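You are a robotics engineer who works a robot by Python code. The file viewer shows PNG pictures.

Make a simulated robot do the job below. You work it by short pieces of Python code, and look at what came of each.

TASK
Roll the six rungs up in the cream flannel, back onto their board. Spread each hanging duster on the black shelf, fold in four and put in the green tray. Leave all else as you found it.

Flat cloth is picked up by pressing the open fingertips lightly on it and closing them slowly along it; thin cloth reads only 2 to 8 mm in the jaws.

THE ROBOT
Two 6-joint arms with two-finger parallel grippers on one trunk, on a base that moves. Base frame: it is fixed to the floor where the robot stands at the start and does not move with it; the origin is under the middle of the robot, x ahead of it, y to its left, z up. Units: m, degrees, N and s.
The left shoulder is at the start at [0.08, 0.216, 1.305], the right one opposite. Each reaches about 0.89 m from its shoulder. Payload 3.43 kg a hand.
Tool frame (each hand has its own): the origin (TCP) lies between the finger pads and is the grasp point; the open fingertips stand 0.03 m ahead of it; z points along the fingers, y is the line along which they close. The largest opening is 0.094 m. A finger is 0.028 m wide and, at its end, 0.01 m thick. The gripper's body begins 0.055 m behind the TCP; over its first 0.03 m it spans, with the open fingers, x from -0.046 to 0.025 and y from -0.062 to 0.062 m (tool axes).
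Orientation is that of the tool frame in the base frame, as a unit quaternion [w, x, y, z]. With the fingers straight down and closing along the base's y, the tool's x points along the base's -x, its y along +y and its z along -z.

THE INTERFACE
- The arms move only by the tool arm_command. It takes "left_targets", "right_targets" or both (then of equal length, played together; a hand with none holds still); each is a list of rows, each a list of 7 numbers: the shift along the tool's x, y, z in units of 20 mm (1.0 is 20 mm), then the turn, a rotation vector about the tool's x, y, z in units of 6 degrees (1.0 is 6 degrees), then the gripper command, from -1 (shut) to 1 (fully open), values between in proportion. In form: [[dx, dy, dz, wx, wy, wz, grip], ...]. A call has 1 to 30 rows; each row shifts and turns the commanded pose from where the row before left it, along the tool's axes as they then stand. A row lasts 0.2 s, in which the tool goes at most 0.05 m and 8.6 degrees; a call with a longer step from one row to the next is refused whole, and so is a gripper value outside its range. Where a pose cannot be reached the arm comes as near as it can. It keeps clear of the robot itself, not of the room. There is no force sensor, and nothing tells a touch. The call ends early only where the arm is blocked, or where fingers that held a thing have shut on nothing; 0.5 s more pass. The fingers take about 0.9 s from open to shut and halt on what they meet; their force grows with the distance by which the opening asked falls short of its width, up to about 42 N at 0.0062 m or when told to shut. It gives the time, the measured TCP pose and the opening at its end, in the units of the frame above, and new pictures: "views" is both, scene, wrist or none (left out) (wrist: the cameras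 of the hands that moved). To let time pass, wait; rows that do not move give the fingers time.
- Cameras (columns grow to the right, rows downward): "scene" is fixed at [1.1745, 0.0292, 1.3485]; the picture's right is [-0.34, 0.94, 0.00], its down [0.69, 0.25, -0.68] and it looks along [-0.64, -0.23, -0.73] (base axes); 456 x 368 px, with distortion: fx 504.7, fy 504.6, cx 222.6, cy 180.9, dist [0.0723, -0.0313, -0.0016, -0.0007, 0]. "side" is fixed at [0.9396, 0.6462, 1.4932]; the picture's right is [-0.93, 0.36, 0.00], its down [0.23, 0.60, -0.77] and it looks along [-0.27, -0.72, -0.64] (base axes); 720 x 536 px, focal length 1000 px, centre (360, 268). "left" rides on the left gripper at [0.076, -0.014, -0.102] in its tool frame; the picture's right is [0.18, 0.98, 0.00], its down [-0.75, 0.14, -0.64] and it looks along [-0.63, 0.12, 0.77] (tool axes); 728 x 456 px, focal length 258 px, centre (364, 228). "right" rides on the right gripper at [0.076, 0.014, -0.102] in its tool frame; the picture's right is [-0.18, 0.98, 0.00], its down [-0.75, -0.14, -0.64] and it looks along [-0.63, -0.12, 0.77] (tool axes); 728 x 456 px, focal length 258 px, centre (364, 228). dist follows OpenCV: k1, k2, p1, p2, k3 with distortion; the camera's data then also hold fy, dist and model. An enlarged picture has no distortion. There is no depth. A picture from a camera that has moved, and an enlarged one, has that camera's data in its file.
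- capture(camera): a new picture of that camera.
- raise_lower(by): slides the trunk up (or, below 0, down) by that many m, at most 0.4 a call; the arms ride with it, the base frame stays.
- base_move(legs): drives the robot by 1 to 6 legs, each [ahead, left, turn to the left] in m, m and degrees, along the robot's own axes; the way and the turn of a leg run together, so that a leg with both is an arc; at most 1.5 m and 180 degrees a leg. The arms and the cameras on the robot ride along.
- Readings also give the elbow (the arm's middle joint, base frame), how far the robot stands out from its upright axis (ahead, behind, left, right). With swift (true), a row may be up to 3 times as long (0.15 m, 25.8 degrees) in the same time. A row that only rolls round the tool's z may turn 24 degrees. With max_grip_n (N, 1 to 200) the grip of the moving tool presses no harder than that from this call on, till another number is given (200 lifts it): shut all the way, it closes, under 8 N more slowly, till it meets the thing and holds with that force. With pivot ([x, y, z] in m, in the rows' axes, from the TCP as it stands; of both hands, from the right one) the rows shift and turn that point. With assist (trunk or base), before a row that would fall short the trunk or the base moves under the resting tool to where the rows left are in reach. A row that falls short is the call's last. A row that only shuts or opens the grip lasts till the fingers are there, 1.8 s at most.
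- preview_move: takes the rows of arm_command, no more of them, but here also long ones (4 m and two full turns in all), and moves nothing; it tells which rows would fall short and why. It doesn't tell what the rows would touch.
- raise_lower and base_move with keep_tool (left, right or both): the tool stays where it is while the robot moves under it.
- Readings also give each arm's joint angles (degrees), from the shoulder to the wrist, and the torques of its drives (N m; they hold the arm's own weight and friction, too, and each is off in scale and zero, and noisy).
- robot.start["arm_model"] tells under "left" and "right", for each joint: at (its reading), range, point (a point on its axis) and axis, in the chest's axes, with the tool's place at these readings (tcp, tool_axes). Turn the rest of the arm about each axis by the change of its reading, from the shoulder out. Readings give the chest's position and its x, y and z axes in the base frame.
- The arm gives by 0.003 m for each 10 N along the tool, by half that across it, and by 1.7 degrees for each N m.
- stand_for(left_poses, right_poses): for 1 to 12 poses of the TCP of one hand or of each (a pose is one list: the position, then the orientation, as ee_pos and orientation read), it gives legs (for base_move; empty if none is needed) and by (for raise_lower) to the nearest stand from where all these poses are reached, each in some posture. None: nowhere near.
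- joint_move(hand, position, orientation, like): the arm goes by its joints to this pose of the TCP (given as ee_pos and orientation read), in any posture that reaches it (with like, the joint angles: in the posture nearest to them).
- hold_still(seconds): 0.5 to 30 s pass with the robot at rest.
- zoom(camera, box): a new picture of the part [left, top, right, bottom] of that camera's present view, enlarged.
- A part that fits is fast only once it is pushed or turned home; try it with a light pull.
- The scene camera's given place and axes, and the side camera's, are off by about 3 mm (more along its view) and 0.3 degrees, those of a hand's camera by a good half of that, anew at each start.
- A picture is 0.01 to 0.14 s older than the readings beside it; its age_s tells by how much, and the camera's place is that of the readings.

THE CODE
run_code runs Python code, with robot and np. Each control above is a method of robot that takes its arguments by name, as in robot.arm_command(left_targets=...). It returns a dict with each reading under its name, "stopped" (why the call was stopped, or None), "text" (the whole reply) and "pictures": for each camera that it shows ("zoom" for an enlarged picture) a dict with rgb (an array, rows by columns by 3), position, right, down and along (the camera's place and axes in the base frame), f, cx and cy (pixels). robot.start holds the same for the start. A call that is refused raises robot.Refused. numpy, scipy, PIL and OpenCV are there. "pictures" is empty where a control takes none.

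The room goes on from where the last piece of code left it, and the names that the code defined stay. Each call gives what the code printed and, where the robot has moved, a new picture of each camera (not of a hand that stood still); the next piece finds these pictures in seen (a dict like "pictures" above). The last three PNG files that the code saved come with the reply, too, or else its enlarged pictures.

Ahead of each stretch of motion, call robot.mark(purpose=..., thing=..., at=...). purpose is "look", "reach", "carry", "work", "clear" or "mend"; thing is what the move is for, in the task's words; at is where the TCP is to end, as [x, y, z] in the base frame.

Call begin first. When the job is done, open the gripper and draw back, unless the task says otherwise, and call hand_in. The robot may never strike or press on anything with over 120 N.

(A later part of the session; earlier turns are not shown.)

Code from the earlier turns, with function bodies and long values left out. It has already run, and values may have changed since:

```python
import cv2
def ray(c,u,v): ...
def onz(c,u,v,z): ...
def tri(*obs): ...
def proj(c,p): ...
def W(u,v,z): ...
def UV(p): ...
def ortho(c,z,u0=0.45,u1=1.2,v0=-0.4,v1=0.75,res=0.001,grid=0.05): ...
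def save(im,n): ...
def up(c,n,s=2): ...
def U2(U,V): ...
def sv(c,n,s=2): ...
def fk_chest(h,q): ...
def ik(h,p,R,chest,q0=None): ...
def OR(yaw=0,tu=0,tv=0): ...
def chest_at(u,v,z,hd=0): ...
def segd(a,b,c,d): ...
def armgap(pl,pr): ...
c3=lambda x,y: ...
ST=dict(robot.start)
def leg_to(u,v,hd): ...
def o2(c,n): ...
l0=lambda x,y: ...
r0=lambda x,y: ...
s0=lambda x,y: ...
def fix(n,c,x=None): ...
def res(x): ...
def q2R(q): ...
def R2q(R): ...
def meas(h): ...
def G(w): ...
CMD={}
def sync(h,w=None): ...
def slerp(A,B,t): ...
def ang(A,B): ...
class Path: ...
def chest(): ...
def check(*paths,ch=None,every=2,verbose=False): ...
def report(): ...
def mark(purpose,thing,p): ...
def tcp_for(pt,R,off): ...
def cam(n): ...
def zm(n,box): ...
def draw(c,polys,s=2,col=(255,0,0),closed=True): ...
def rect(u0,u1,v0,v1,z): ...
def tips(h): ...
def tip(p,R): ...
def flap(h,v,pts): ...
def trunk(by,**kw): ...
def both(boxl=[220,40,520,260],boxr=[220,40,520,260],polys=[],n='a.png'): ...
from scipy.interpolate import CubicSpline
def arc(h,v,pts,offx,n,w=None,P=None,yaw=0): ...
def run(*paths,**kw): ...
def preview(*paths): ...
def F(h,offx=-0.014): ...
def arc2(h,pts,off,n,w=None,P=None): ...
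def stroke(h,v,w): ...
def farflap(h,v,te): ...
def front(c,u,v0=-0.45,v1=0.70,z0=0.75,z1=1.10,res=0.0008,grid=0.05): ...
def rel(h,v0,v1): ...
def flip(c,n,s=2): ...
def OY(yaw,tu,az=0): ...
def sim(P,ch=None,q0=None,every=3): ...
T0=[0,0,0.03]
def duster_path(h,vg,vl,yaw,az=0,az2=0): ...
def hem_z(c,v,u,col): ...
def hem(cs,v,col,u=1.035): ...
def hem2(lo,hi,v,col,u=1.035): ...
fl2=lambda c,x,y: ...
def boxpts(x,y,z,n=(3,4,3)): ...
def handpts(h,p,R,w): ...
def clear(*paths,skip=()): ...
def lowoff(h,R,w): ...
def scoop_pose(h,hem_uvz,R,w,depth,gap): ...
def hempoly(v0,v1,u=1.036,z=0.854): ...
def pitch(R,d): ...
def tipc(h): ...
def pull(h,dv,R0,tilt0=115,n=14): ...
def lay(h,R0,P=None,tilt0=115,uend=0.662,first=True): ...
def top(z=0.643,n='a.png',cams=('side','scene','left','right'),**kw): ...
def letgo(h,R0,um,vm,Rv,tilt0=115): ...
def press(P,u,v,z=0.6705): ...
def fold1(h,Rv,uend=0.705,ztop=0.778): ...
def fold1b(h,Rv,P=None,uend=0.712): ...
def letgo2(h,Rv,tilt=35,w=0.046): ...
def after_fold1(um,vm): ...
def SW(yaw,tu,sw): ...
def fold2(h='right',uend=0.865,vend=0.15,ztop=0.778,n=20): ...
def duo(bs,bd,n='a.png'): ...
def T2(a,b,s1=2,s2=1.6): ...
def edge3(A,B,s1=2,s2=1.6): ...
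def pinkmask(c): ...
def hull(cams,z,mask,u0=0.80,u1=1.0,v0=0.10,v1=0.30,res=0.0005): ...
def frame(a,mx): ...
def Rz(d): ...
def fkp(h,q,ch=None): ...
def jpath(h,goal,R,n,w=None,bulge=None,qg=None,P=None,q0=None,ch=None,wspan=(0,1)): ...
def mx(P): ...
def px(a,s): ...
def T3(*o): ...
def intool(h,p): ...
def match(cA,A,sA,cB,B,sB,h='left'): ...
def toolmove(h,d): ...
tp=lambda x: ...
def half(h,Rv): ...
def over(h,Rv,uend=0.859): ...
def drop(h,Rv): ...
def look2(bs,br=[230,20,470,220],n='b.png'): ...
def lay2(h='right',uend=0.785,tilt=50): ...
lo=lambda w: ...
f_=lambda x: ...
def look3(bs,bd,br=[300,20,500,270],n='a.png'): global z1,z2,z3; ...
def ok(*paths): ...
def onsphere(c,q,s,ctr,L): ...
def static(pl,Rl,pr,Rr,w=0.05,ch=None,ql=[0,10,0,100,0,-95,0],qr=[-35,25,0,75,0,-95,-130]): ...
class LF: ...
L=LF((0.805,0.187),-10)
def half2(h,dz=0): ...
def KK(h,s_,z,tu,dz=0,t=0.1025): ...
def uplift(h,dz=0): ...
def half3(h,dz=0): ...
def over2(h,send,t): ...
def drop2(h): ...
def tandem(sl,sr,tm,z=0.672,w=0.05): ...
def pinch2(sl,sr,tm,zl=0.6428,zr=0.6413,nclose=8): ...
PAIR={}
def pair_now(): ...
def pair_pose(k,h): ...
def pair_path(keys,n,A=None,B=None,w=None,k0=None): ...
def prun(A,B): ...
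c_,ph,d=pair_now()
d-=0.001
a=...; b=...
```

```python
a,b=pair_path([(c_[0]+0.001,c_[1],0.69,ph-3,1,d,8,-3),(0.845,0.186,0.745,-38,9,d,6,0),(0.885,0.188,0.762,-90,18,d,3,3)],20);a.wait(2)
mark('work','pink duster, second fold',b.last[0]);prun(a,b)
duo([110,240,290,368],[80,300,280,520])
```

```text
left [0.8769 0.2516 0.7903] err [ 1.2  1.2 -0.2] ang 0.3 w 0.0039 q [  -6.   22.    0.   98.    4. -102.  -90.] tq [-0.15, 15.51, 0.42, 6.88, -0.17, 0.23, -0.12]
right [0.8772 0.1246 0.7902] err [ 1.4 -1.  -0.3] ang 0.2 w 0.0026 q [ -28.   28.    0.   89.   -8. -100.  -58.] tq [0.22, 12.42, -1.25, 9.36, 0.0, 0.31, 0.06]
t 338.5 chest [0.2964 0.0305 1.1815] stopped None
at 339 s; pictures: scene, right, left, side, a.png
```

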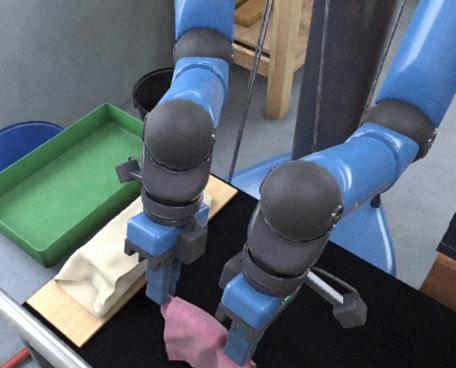

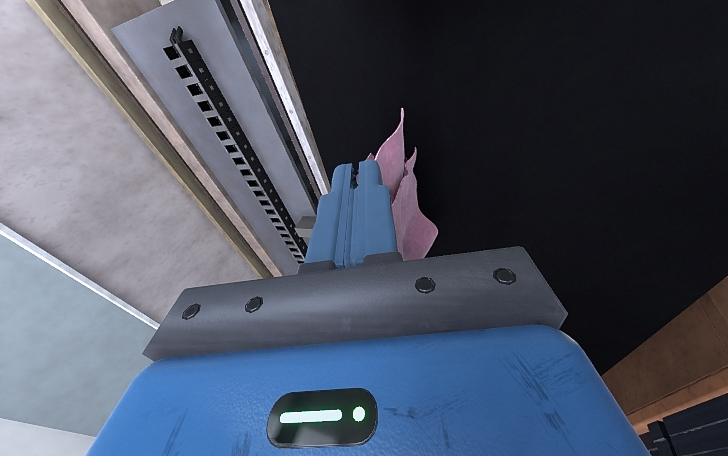

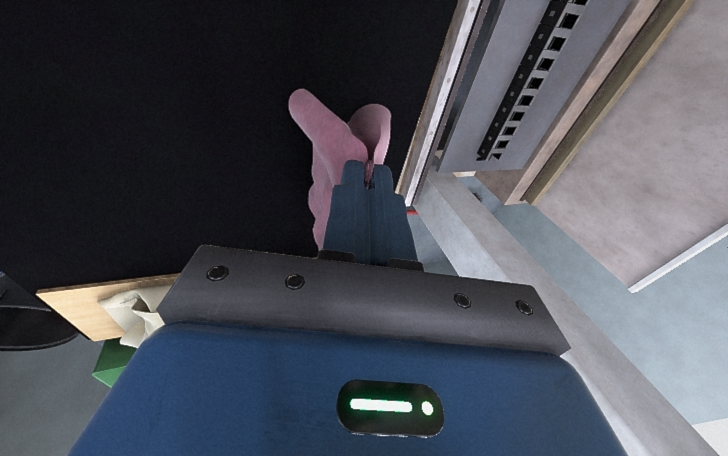

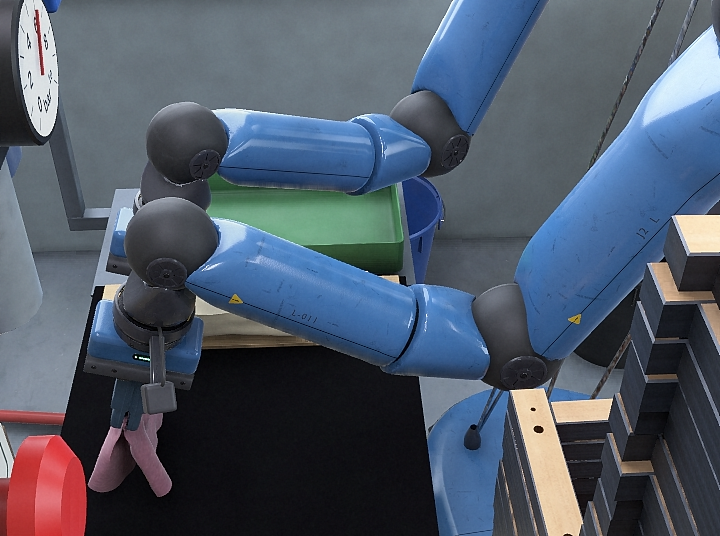

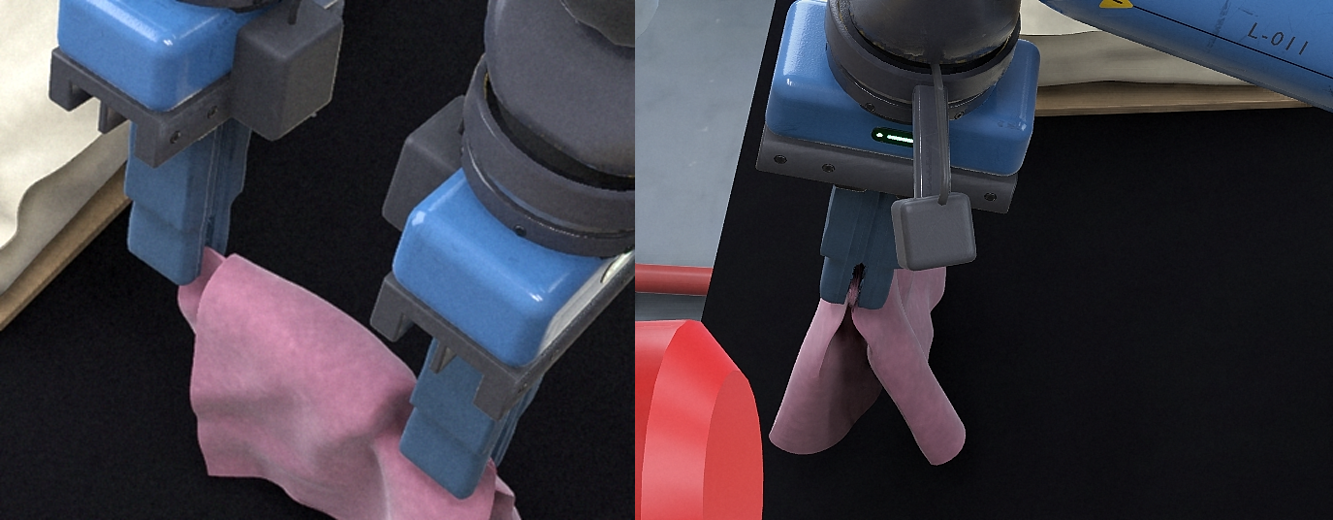

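```python
def laypair(u0,u1,v,z0,th=45,n=15,d_=None):
    d_=PAIR['k'][5]
    return pair_path([(u0-0.018,v,z0+0.101,-90,0.58*th,d_,3,3),(u0-0.45*(u0-u1),v,z0+0.081,-90,0.74*th,d_,3,3),(u1+0.035,v,z0+0.044,-90,0.9*th,d_,3,3),(u1,v,z0+0.016,-90,th,d_,3,3)],n)
a,b=laypair(0.885,0.745,0.188,0.641);print(mx(a),mx(b));check(a,b);clear(a,b)
mark('work','pink duster, lay it down folded in four',b.last[0]);prun(a,b)
L2=LF((0.79,0.188),0);L2.view(0.648,a0=-0.11,a1=0.11,t0=-0.11,t1=0.11,res=0.0006);both([220,30,500,240],[220,30,500,240],n='b.png');sv(zm('scene',[170,255,310,368]),'c.png',1.6)
```

```text
(np.float64(0.016), np.float64(2.6)) (np.float64(0.016), np.float64(2.6))
rows 15 ik err {'left': np.float64(0.0), 'right': np.float64(0.0)} arm gap 0.125 stack 0.125 end q {'left': [-5.0, -20.0, 0.0, 116.0, 5.0, -51.0, -95.0], 'right': [-51.0, -3.0, 0.0, 100.0, -37.0, -71.0, -29.0]}
near: {'left finger shelf': (0.008, 15), 'right finger shelf': (0.008, 15), 'right cam roll': (0.013, 15)}
left [0.7237 0.2516 0.6782] err [-0.1  1.2  0. ] ang 0.2 w 0.0039 q [ -5. -20.   0. 116.   6. -51. -95.] tq [0.13, 3.19, -0.17, 8.16, -0.14, 0.72, -0.17]
right [0.7247 0.1243 0.6779] err [ 0.9 -1.3 -0.3] ang 0.3 w 0.0026 q [-51.  -3.   0. 101. -37. -71. -29.] tq [0.31, 5.17, -1.28, 10.59, -0.45, 0.27, 0.04]
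t 342.9 chest [0.2962 0.0305 1.1815] stopped None
at 343 s; pictures: scene, right, left, side, a.png, b.png, c.png
```

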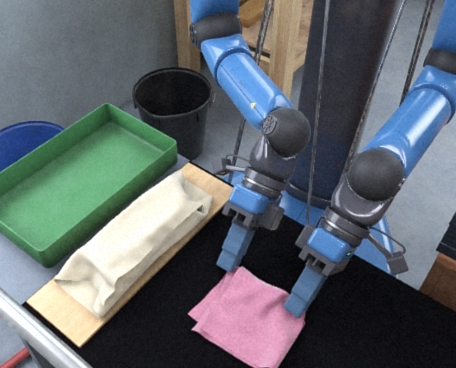

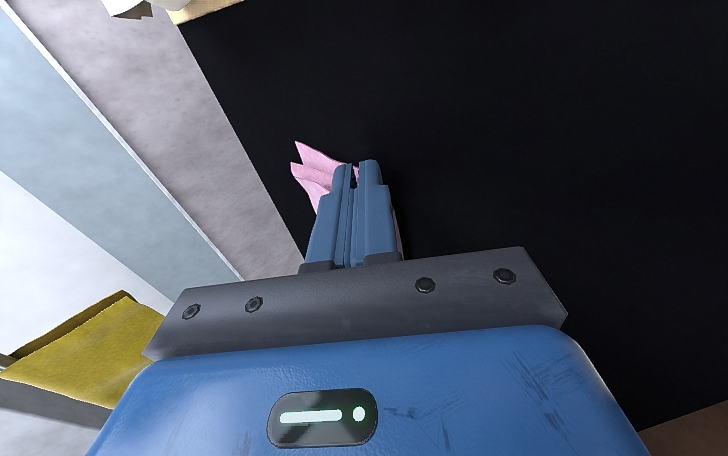

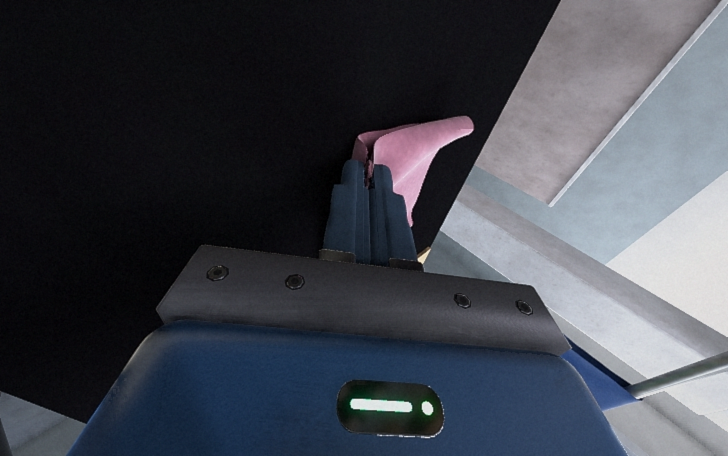

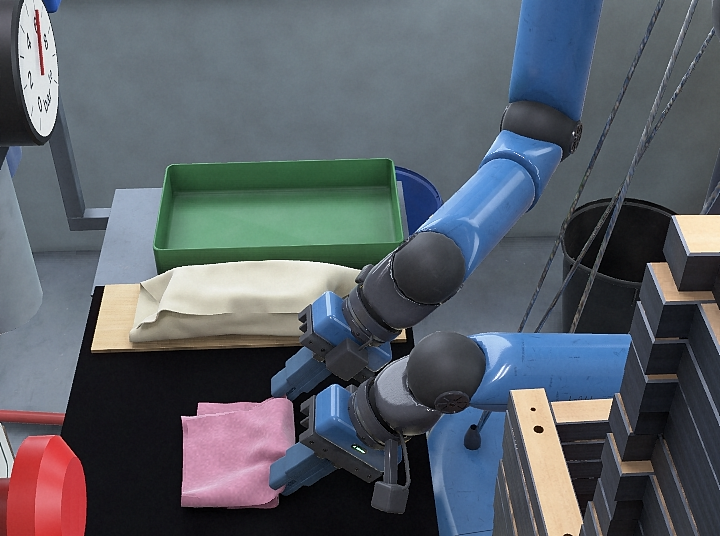

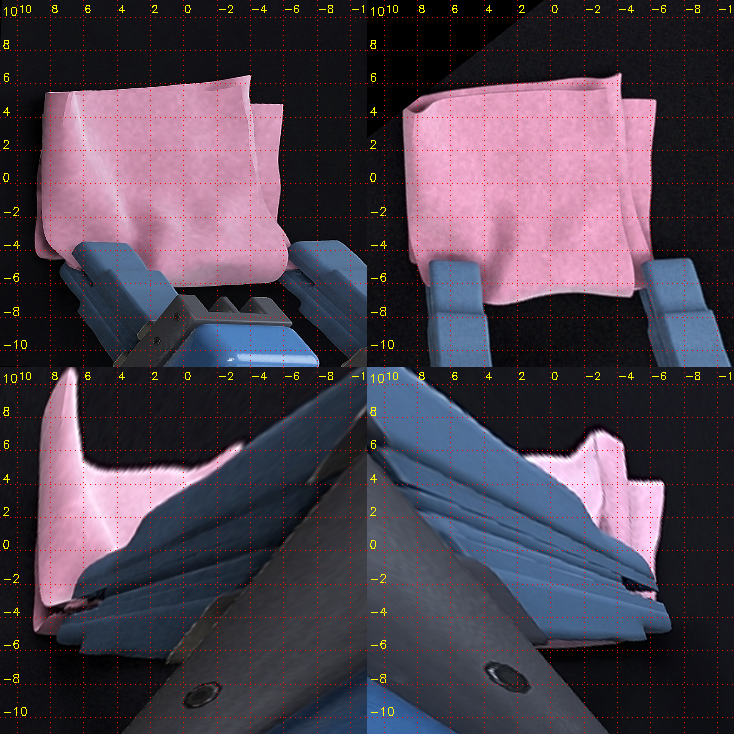

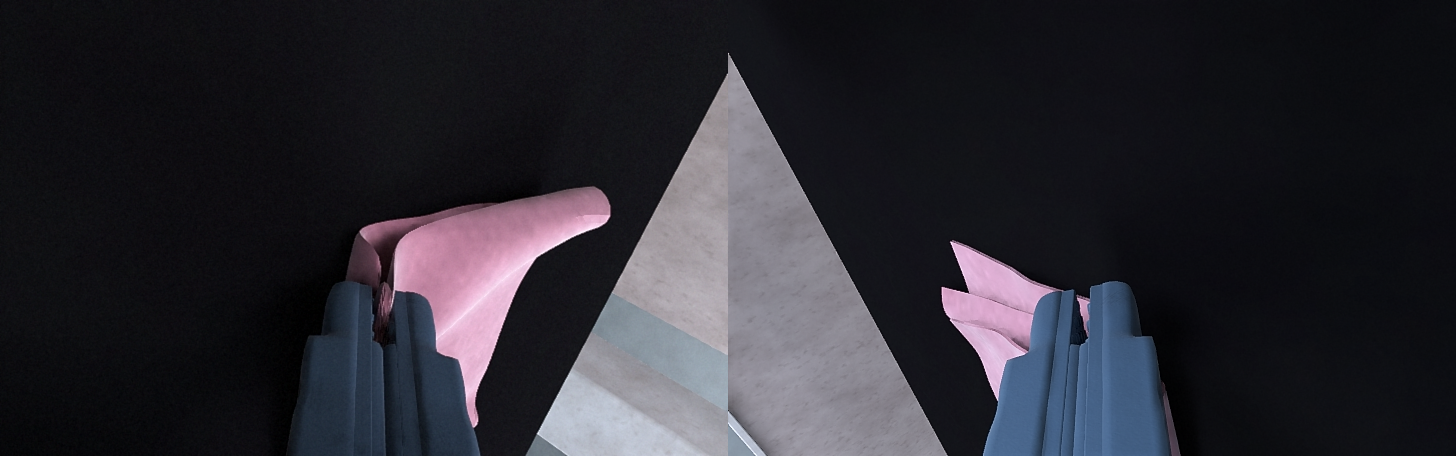

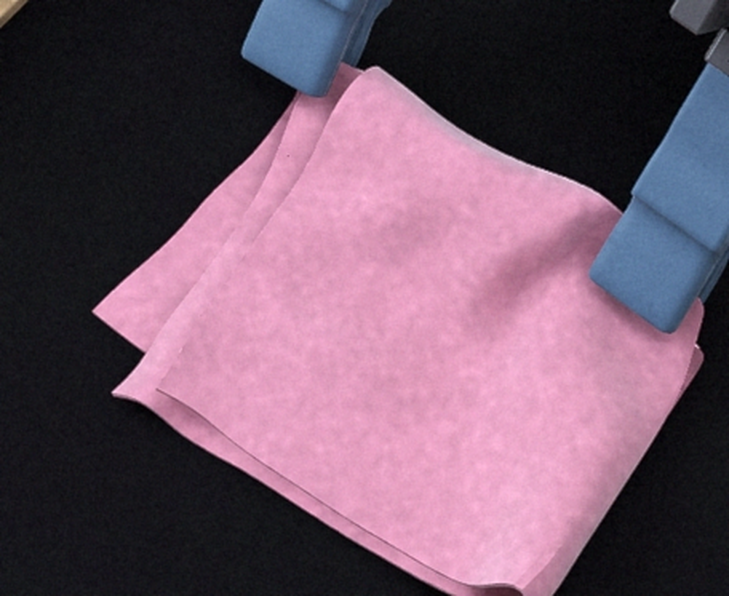

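```python
save(np.hstack([cv2.resize(cam('scene')['rgb'],None,fx=536/368,fy=536/368),cam('side')['rgb']]),'a.png')
save(np.hstack([cam('left')['rgb'],cam('right')['rgb']]),'b.png')
report()
```

```text
left [0.7237 0.2516 0.6782] err [-0.1  1.2  0. ] ang 0.2 w 0.0039 q [ -5. -20.   0. 116.   6. -51. -95.] tq [0.13, 3.19, -0.17, 8.16, -0.14, 0.72, -0.17]
right [0.7247 0.1243 0.6779] err [ 0.9 -1.3 -0.3] ang 0.3 w 0.0026 q [-51.  -3.   0. 101. -37. -71. -29.] tq [0.31, 5.17, -1.28, 10.59, -0.45, 0.27, 0.04]
t 342.9 chest [0.2962 0.0305 1.1815] stopped None
at 343 s; pictures: a.png, b.png
```

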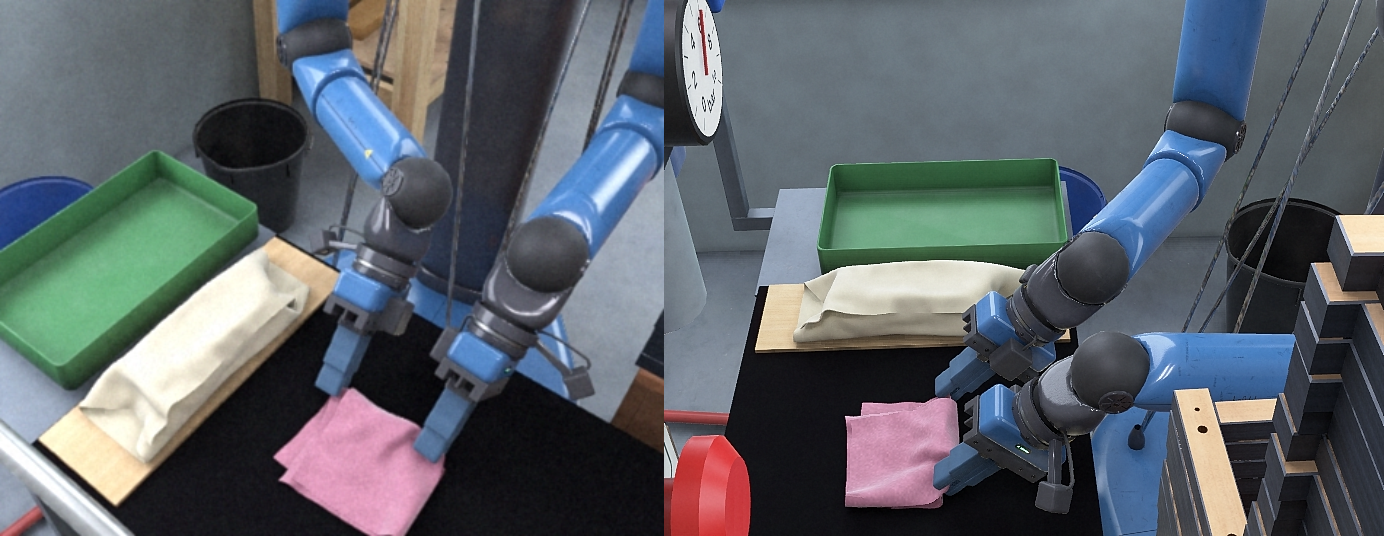

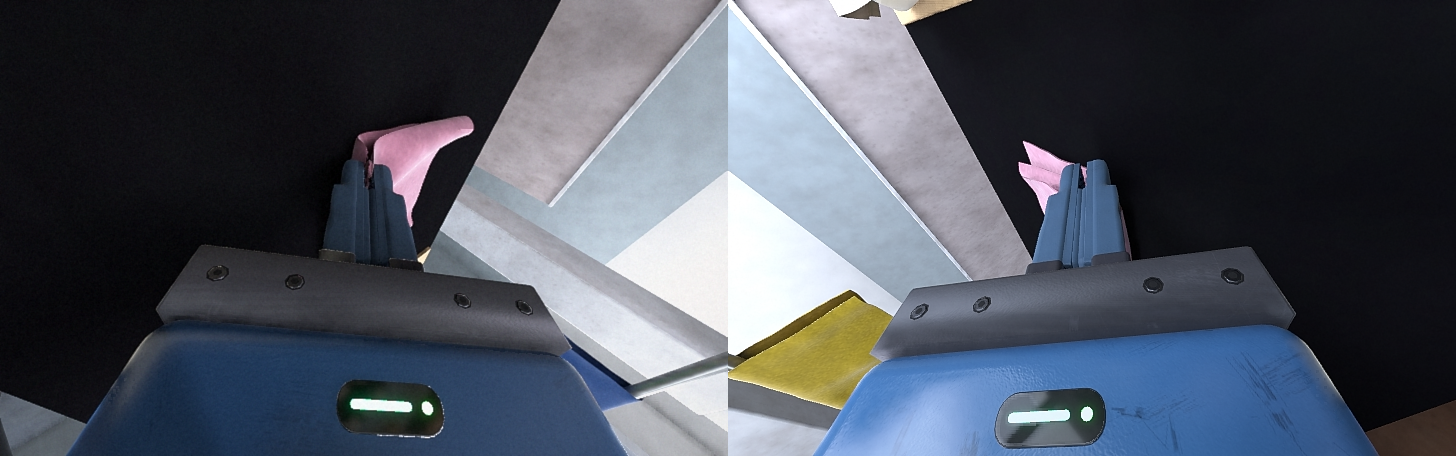

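```python
d=PAIR['k'][5]
def st(k,w=0.003):
    (pl,Rl),(pr,Rr)=pair_pose(k,'left'),pair_pose(k,'right');print(k[:5],end=' ');static(pl,Rl,pr,Rr,w=w,ql=ST['left_joint angles'],qr=ST['right_joint angles'])
for k in [(0.78,0.15,0.80,-90,25,d,3,3),(0.80,-0.02,0.83,-90,20,d,3,3),(0.80,-0.02,0.83,-90,30,d,3,3),(0.86,-0.2,0.80,-90,25,d,3,3),(0.89,-0.225,0.74,-90,20,d,3,3),(0.89,-0.225,0.74,-90,30,d,3,3),(0.92,-0.225,0.76,-90,30,d,3,3),(0.92,-0.225,0.76,-90,38,d,3,3),(0.86,-0.225,0.71,-90,33,d,3,3),(0.80,-0.225,0.638,-90,35,d,3,3),(0.675,-0.225,0.638,-90,22,d,3,3),(0.78,-0.225,0.73,-90,15,d,3,3)]: st(k)
```

```text
(0.78, 0.15, 0.8, -90, 25) L [ -13.    6.    0.  127.    1. -107.  -85.] 0.0 R [ -35.   12.    0.  119.  -15. -109.  -56.] 0.0 armgap 0.125 hands 0.039 wristL [0.68 0.22 1.01] wristR [0.68 0.08 1.01]
(0.8, -0.02, 0.83, -90, 20) L [ -36.   21.    0.  112.   -7. -114.  -66.] 0.0 R [  -7.    7.    0.  132.   -2. -115.  -78.] 13.4 armgap 0.125 hands 0.039 wristL [0.72 0.05 1.05] wristR [ 0.71 -0.1   1.04]
(0.8, -0.02, 0.83, -90, 30) L [ -38.   16.    0.  118.  -13. -105.  -66.] 0.0 R [  -9.    2.    0.  136.   -5. -108.  -78.] 0.0 armgap 0.125 hands 0.039 wristL [0.68 0.05 1.03] wristR [ 0.68 -0.09  1.03]
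(0.86, -0.2, 0.8, -90, 25) L [-50.  39.   0.  75. -14. -92. -51.] 0.0 R [  23.   11.    0.  119.   10. -107. -101.] 0.0 armgap 0.125 hands 0.039 wristL [ 0.76 -0.13  1.01] wristR [ 0.76 -0.27  1.01]
(0.89, -0.225, 0.74, -90, 20) L [-49.  48.   0.  47. -11. -78. -49.] 0.0 R [  24.   15.    0.  104.    9. -100. -105.] 0.0 armgap 0.125 hands 0.039 wristL [ 0.81 -0.15  0.96] wristR [ 0.81 -0.3   0.96]
(0.89, -0.225, 0.74, -90, 30) L [-51.  41.   0.  57. -19. -74. -46.] 0.0 R [  26.    9.    0.  109.   12.  -90. -106.] 0.0 armgap 0.125 hands 0.039 wristL [ 0.77 -0.15  0.94] wristR [ 0.77 -0.3   0.94]
(0.92, -0.225, 0.76, -90, 30) L [-49.  47.   0.  50. -18. -73. -47.] 0.0 R [  24.   14.    0.  105.   11.  -91. -105.] 0.0 armgap 0.125 hands 0.039 wristL [ 0.8  -0.15  0.96] wristR [ 0.8  -0.3   0.96]
(0.92, -0.225, 0.76, -90, 38) L [-51.  42.   0.  56. -24. -69. -44.] 0.0 R [  26.    9.    0.  108.   14.  -82. -107.] 0.0 armgap 0.125 hands 0.039 wristL [ 0.78 -0.15  0.94] wristR [ 0.78 -0.3   0.94]
(0.86, -0.225, 0.71, -90, 33) L [-54.  35.   0.  61. -22. -72. -42.] 0.0 R [  28.    1.    0.  111.   14.  -82. -110.] 0.0 armgap 0.125 hands 0.039 wristL [ 0.73 -0.15  0.91] wristR [ 0.73 -0.3   0.91]
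(0.8, -0.225, 0.638, -90, 35) L [-59.  27.   0.  61. -27. -65. -32.] 0.0 R [  33.  -10.    0.  109.   18.  -69. -118.] 0.0 armgap 0.125 hands 0.039 wristL [ 0.67 -0.15  0.83] wristR [ 0.67 -0.3   0.83]
(0.675, -0.225, 0.638, -90, 22) L [-67.  19.   0.  79. -17. -84. -31.] 0.0 R [  41.  -21.    0.  122.   15.  -85. -124.] 0.0 armgap 0.121 hands 0.039 wristL [ 0.59 -0.15  0.86] wristR [ 0.59 -0.3   0.86]
(0.78, -0.225, 0.73, -90, 15) L [-55.  34.   0.  72.  -9. -94. -44.] 0.0 R [  29.    2.    0.  119.    9. -109. -108.] 0.0 armgap 0.125 hands 0.039 wristL [ 0.72 -0.15  0.96] wristR [ 0.72 -0.3   0.96]
at 343 s; pictures: none, as the robot has not moved
```

```python
def carry_keys(u0,v0,d,uK=0.922,zK=0.775):
    return [(u0+0.032,v0-0.002,0.715,-90,40,d,3,3),(u0+0.065,v0-0.025,0.785,-90,33,d,3,3),(0.835,0.075,0.828,-90,29,d,3,3),(0.865,-0.05,0.835,-90,28,d,3,3),(0.905,-0.175,0.815,-90,28,d,3,3),(uK,-0.225,zK,-90,30,d,3,3)]
A,B=pair_path(carry_keys(0.745,0.188,d),30)
check(A,B);clear(A,B);print(mx(A),mx(B))
if ok(A,B):
    mark('carry','pink duster, folded in four, to the green tray',A.last[0])
    prun(A,B)
    duo([0,60,180,260],[100,100,400,330])
```

```text
rows 30 ik err {'left': np.float64(0.0), 'right': np.float64(0.0)} arm gap 0.125 stack 0.125 end q {'left': [-49.0, 47.0, 0.0, 52.0, -18.0, -75.0, -48.0], 'right': [24.0, 15.0, 0.0, 106.0, 11.0, -94.0, -104.0]}
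near: {'left finger shelf': (0.008, 0), 'right finger shelf': (0.008, 0), 'right cam roll': (0.013, 0)}
(np.float64(0.025), np.float64(1.8)) (np.float64(0.025), np.float64(1.8))
left [ 0.9071 -0.1621  0.8009] err [ 0.1  0.5 -0. ] ang 0.4 w 0.0039 q [-49.  47.   0.  53. -17. -75. -48.] tq [0.32, 21.36, 0.0, 8.14, -0.4, 0.19, -0.22]
right [ 0.9079 -0.2888  0.8003] err [ 0.9 -1.4 -0.6] ang 0.4 w 0.0026 q [  24.   16.    0.  106.   11.  -94. -104.] tq [-0.64, 9.21, -1.38, 9.64, 0.15, 0.61, 0.15]
t 349.4 chest [0.2964 0.0304 1.1815] stopped None
at 350 s; pictures: scene, right, left, side, a.png
```

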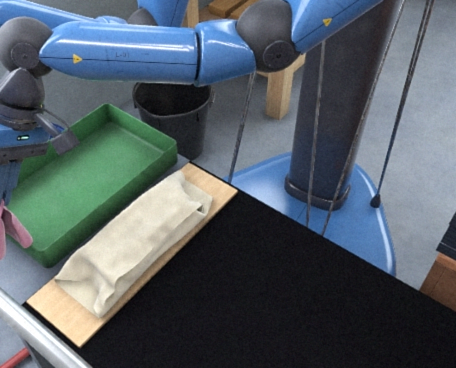

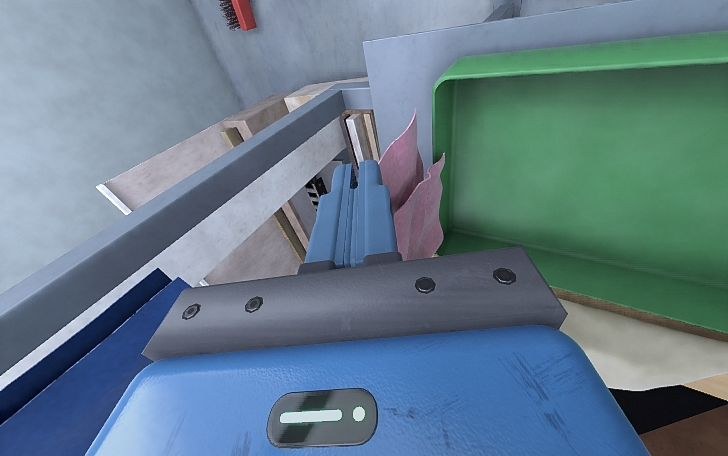

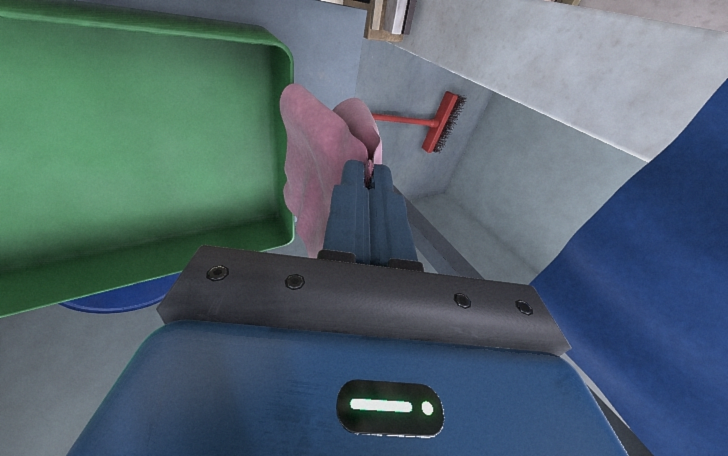

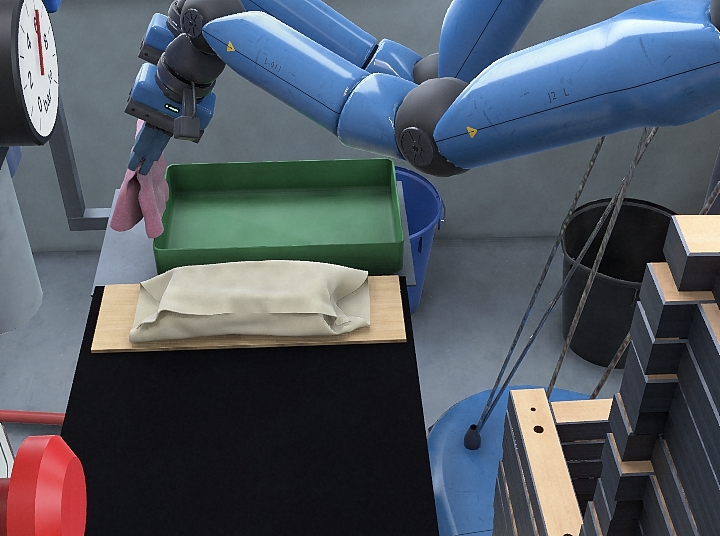

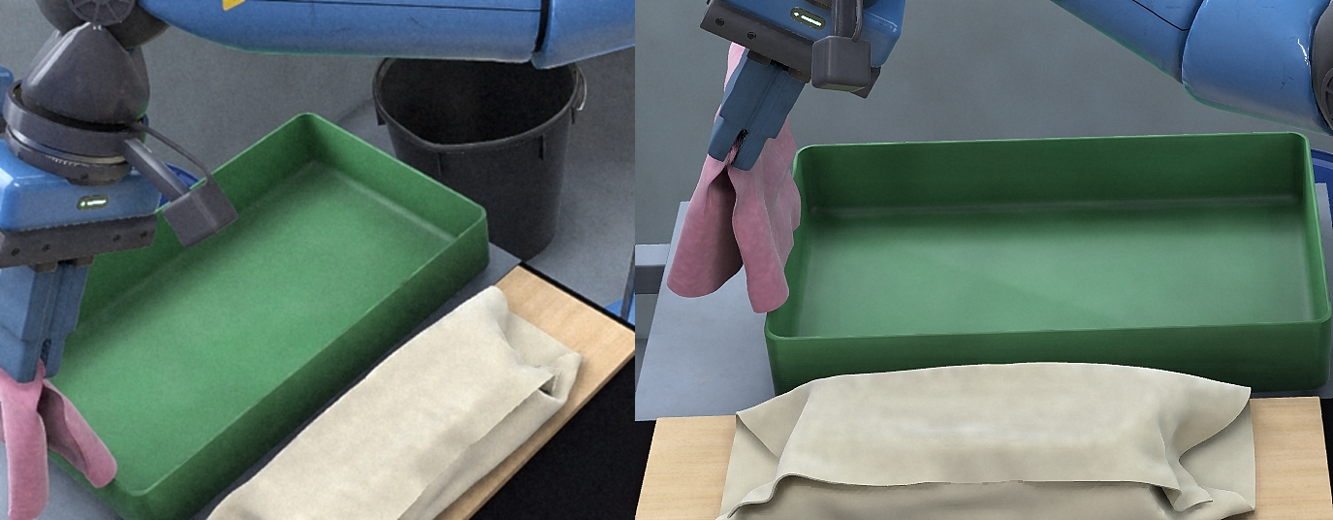

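```python
ST.update(robot.hold_still(seconds=2))
z1=zm('scene',[0,190,70,270]);z2=zm('side',[95,150,205,260]);z3=zm('left',[250,60,430,270]);z4=zm('right',[340,80,500,280])
save(np.hstack([f_(z1),f_(z2)]),'a.png');save(np.hstack([f_(z3),f_(z4)]),'b.png')
print([z['rgb'].shape for z in (z1,z2,z3,z4)],[f_(z).shape for z in (z1,z2,z3,z4)])
```

```text
[(373, 456, 3), (536, 720, 3), (456, 728, 3), (456, 728, 3)] [(400, 489, 3), (400, 537, 3), (400, 638, 3), (400, 638, 3)]
at 352 s; pictures: scene, side, a.png, b.png
```

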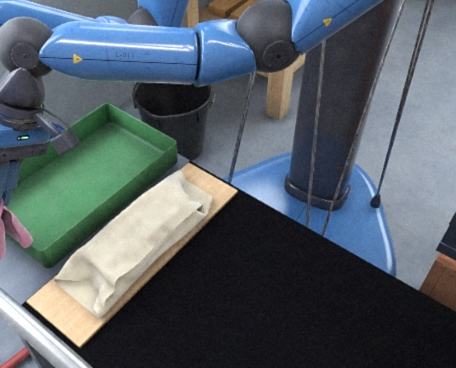

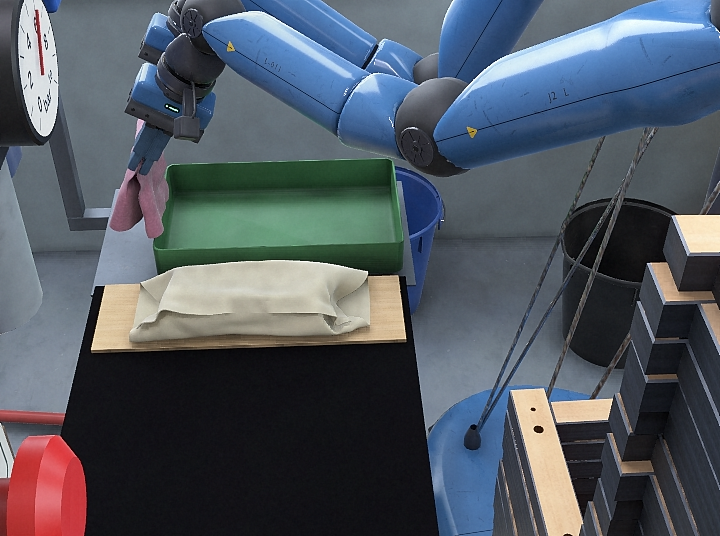

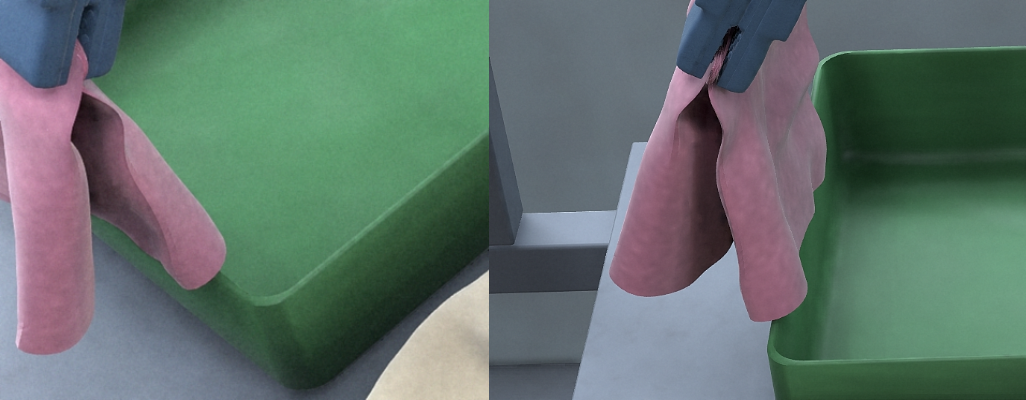

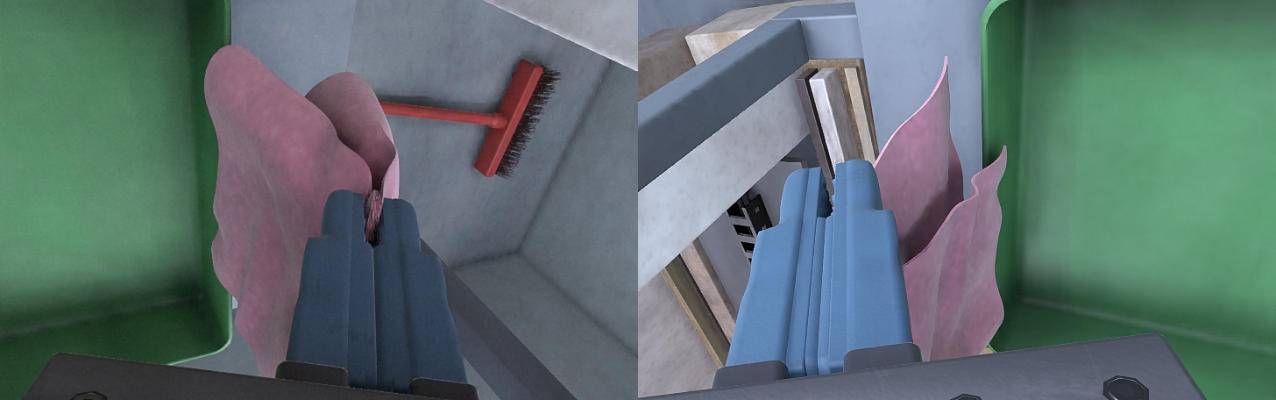

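```python
s1,s2,s3=400/373,400/536,400/456
print('near left',T3((z1,(205,282),s1),(z2,(780-489,318),s2),(z3,(228,46),s3)))
print('far left',T3((z1,(50,354),s1),(z2,(640-489,296),s2),(z3,(348,72),s3)))
print('near right corner', T3((z4,(1005-638,147),s3),(z3,(268,375),s3)))
for z in (0.67,0.68,0.69): print(z,UV(onz(z4,*px((1005-638,147),s3),z)),UV(onz(z4,*px((946-638,57),s3),z)),UV(onz(z3,*px((213,260),s3),z)))
print('rim',UV(onz(z4,*px((983-638,100),s3),0.676)),UV(onz(z3,*px((231,20),s3),0.676)))
```

```text
near left (array([ 0.9128, -0.1427,  0.6735]), [0.0027, 0.0025, 0.0021])
far left (array([ 0.9627, -0.149 ,  0.6823]), [0.0026, 0.0015, 0.0024])
near right corner (array([ 0.9026, -0.2792,  0.7259]), [0.0113, 0.0113])
0.67 [ 0.9068 -0.2506  0.67  ] [ 0.932  -0.2894  0.67  ] [ 0.9039 -0.2463  0.67  ]
0.68 [ 0.904  -0.2562  0.68  ] [ 0.928  -0.2932  0.68  ] [ 0.9011 -0.2383  0.68  ]
0.69 [ 0.9011 -0.2619  0.69  ] [ 0.9239 -0.297   0.69  ] [ 0.8982 -0.2303  0.69  ]
rim [ 0.9146 -0.2744  0.676 ] [ 0.9119 -0.1311  0.676 ]
at 352 s; pictures: none, as the robot has not moved
```

```python
v=-0.225
A,B=pair_path([(0.941,v,0.769,-90,31,d,3,3),(0.943,v,0.744,-90,32,d,3,3),(0.905,v,0.722,-90,33,d,3,3),(0.865,v,0.694,-90,34,d,3,3),(0.83,v,0.66,-90,35,d,3,3),(0.792,v,0.639,-90,35,d,3,3)],24)
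check(A,B);clear(A,B);print(mx(A),mx(B));print(np.array([tp(x) for x in A.P])[::2].round(3))
```

```text
rows 24 ik err {'left': np.float64(0.0), 'right': np.float64(0.0)} arm gap 0.125 stack 0.149 end q {'left': [-60.0, 26.0, 0.0, 63.0, -28.0, -66.0, -32.0], 'right': [33.0, -11.0, 0.0, 110.0, 19.0, -69.0, -119.0]}
near: {'left finger tfloor': (0.011, 24), 'left finger tleft': (0.026, 24), 'left body tleft': (0.013, 24), 'left cam roll': (0.012, 24), 'right finger tfloor': (0.011, 24), 'right finger tright': (0.007, 24), 'right body tright': (0.0, 24)}
(np.float64(0.013), np.float64(0.4)) (np.float64(0.013), np.float64(0.4))
[[ 0.922 -0.164  0.775]
 [ 0.934 -0.164  0.773]
 [ 0.944 -0.164  0.763]
 [ 0.943 -0.164  0.743]
 [ 0.927 -0.164  0.73 ]
 [ 0.904 -0.164  0.722]
 [ 0.883 -0.164  0.71 ]
 [ 0.865 -0.164  0.694]
 [ 0.849 -0.164  0.677]
 [ 0.833 -0.164  0.663]
 [ 0.817 -0.164  0.652]
 [ 0.803 -0.164  0.644]
 [ 0.792 -0.164  0.639]]
at 352 s; pictures: none, as the robot has not moved
```

```python
A,B=pair_path([(0.941,v,0.769,-90,31,d,3,3),(0.943,v,0.744,-90,32,d,3,3),(0.905,v,0.722,-90,32,d,3,3),(0.865,v,0.694,-90,31,d,3,3),(0.83,v,0.661,-90,28,d,3,3),(0.794,v,0.640,-90,26,d,3,3)],24)
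check(A,B);clear(A,B)
mark('carry','pink duster, folded in four, into the green tray',A.last[0])
prun(A,B)
z1=zm('scene',[0,130,130,270]);z2=zm('side',[140,130,330,280]);z3=zm('left',[250,60,560,270]);z4=zm('right',[190,60,500,270])
save(np.hstack([f_(z1),f_(z2)]),'a.png');save(np.hstack([f_(z3),f_(z4)]),'b.png')
```

```text
rows 24 ik err {'left': np.float64(0.0), 'right': np.float64(0.0)} arm gap 0.125 stack 0.149 end q {'left': [-57.0, 30.0, 0.0, 60.0, -19.0, -71.0, -38.0], 'right': [30.0, -6.0, 0.0, 109.0, 13.0, -80.0, -114.0]}
near: {'left finger tfloor': (0.013, 24), 'left finger tleft': (0.026, 24), 'left body tleft': (0.019, 24), 'left cam roll': (0.027, 24), 'right finger tfloor': (0.013, 24), 'right finger tright': (0.007, 24), 'right body tright': (0.014, 24)}
left [ 0.7807 -0.1619  0.6675] err [-0.2  0.7  0.6] ang 0.1 w 0.0039 q [-57.  30.   0.  61. -19. -72. -38.] tq [0.07, 17.83, -0.19, 7.1, -0.48, 0.24, -0.13]
right [ 0.7812 -0.2884  0.6662] err [ 0.3 -1.  -0.7] ang 0.3 w 0.0026 q [  31.   -6.    0.  109.   13.  -80. -114.] tq [0.26, 4.6, -1.03, 10.05, 0.34, 0.65, 0.07]
t 357.2 chest [0.2962 0.0304 1.1815] stopped None
at 357 s; pictures: scene, right, left, side, a.png, b.png
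```

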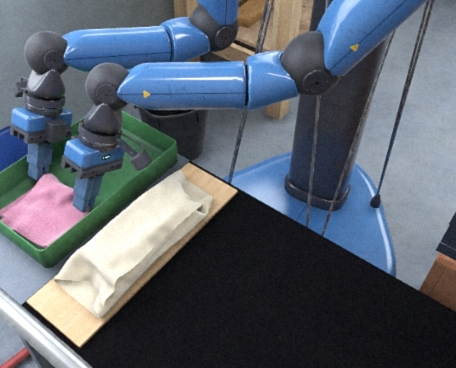

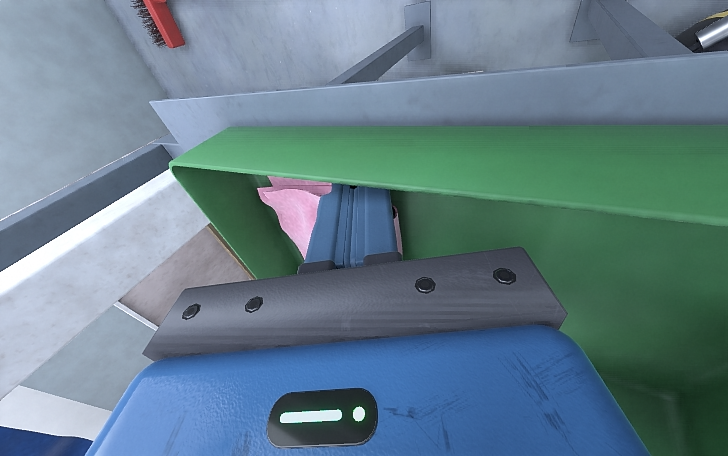

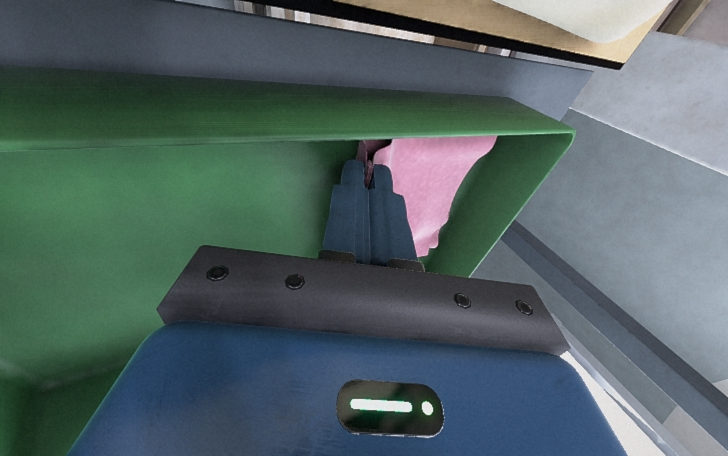

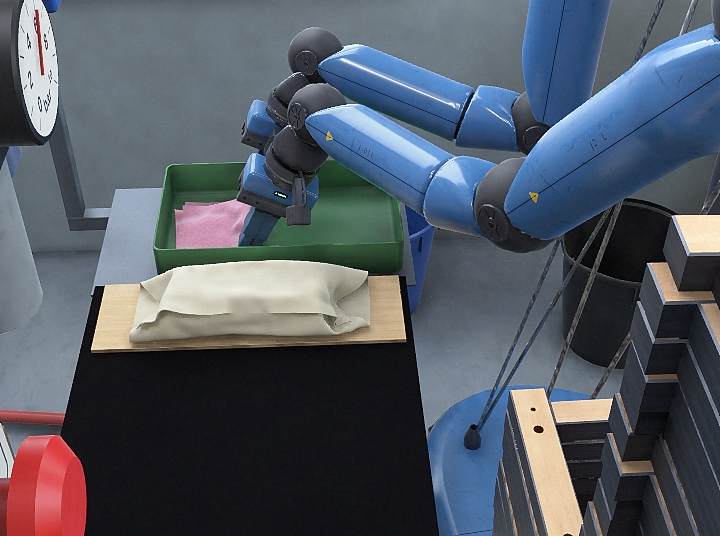

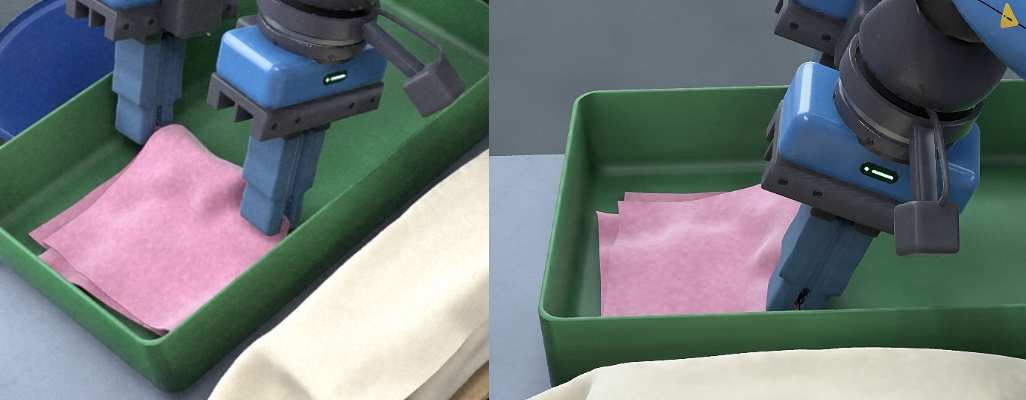

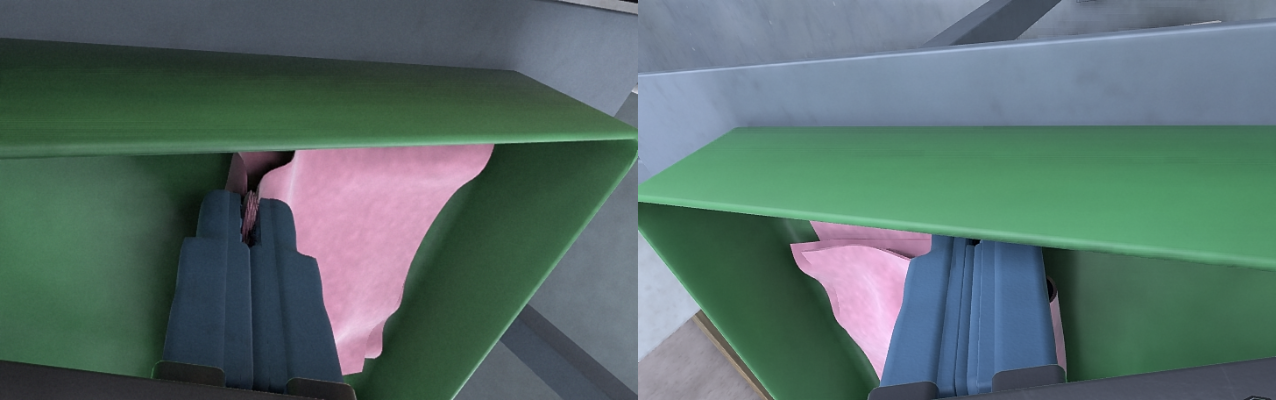

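```python
def trayrelease(h,back=1.0,up=0.0):
    t=tipc(h);P=Path(h);R=CMD[h][1]
    for du,dz,w,dp in [(-0.002,0.001,0.018,0),(-0.007,0.001,0.034,-1),(-0.014,0.002,0.036,-3),(-0.022,0.004,0.036,-5),(-0.028,0.010,0.036,-6),(-0.032,0.024,0.036,-6),(-0.033,0.045,0.036,-4),(-0.03,0.07,0.036,0)]:
        Rr=pitch(R,dp);P.add(tcp_for(t+[du*back,0,dz+up],Rr,T0),Rr,w)
    return P
A,B=trayrelease('left'),trayrelease('right');check(A,B);clear(A,B)
if ok(A,B):
    mark('clear','pink duster, let go in the green tray',A.last[0]);run(A,B)
z1=zm('scene',[0,130,130,270]);z2=zm('side',[140,130,330,280]);z3=zm('left',[250,60,560,270]);z4=zm('right',[190,60,500,270])
save(np.hstack([f_(z1),f_(z2)]),'a.png');save(np.hstack([f_(z3),f_(z4)]),'b.png')
```

```text
rows 8 ik err {'left': np.float64(0.0), 'right': np.float64(0.0)} arm gap 0.125 stack 0.149 end q {'left': [-60.0, 27.0, 0.0, 78.0, -18.0, -86.0, -40.0], 'right': [33.0, -8.0, 0.0, 124.0, 14.0, -93.0, -113.0]}
near: {'left finger tfloor': (0.007, 2), 'left finger tleft': (0.026, 4), 'left body tleft': (0.019, 0), 'left cam roll': (0.027, 0), 'right finger tfloor': (0.007, 2), 'right finger tright': (0.007, 4), 'right body tright': (0.014, 0)}
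NOT OK left hand would fall short: row 2, 5, 6, 7, 8 (row 2: the arm would meet the robot's body; short by 0.005 m and 1.0 degrees; no clear posture reaches the last pose from here; it does with the base -0.1 m ahead and 0.0 to the left; it does with the tool turned by [5.0, 14.0, -1.0] degrees about the base axes; with assist the robot looks for a place from which the rows are in reach) [(np.float64(0.024), np.float64(4.0)), (np.float64(0.024), np.float64(4.0))]
at 357 s; pictures: scene, side, a.png, b.png
```

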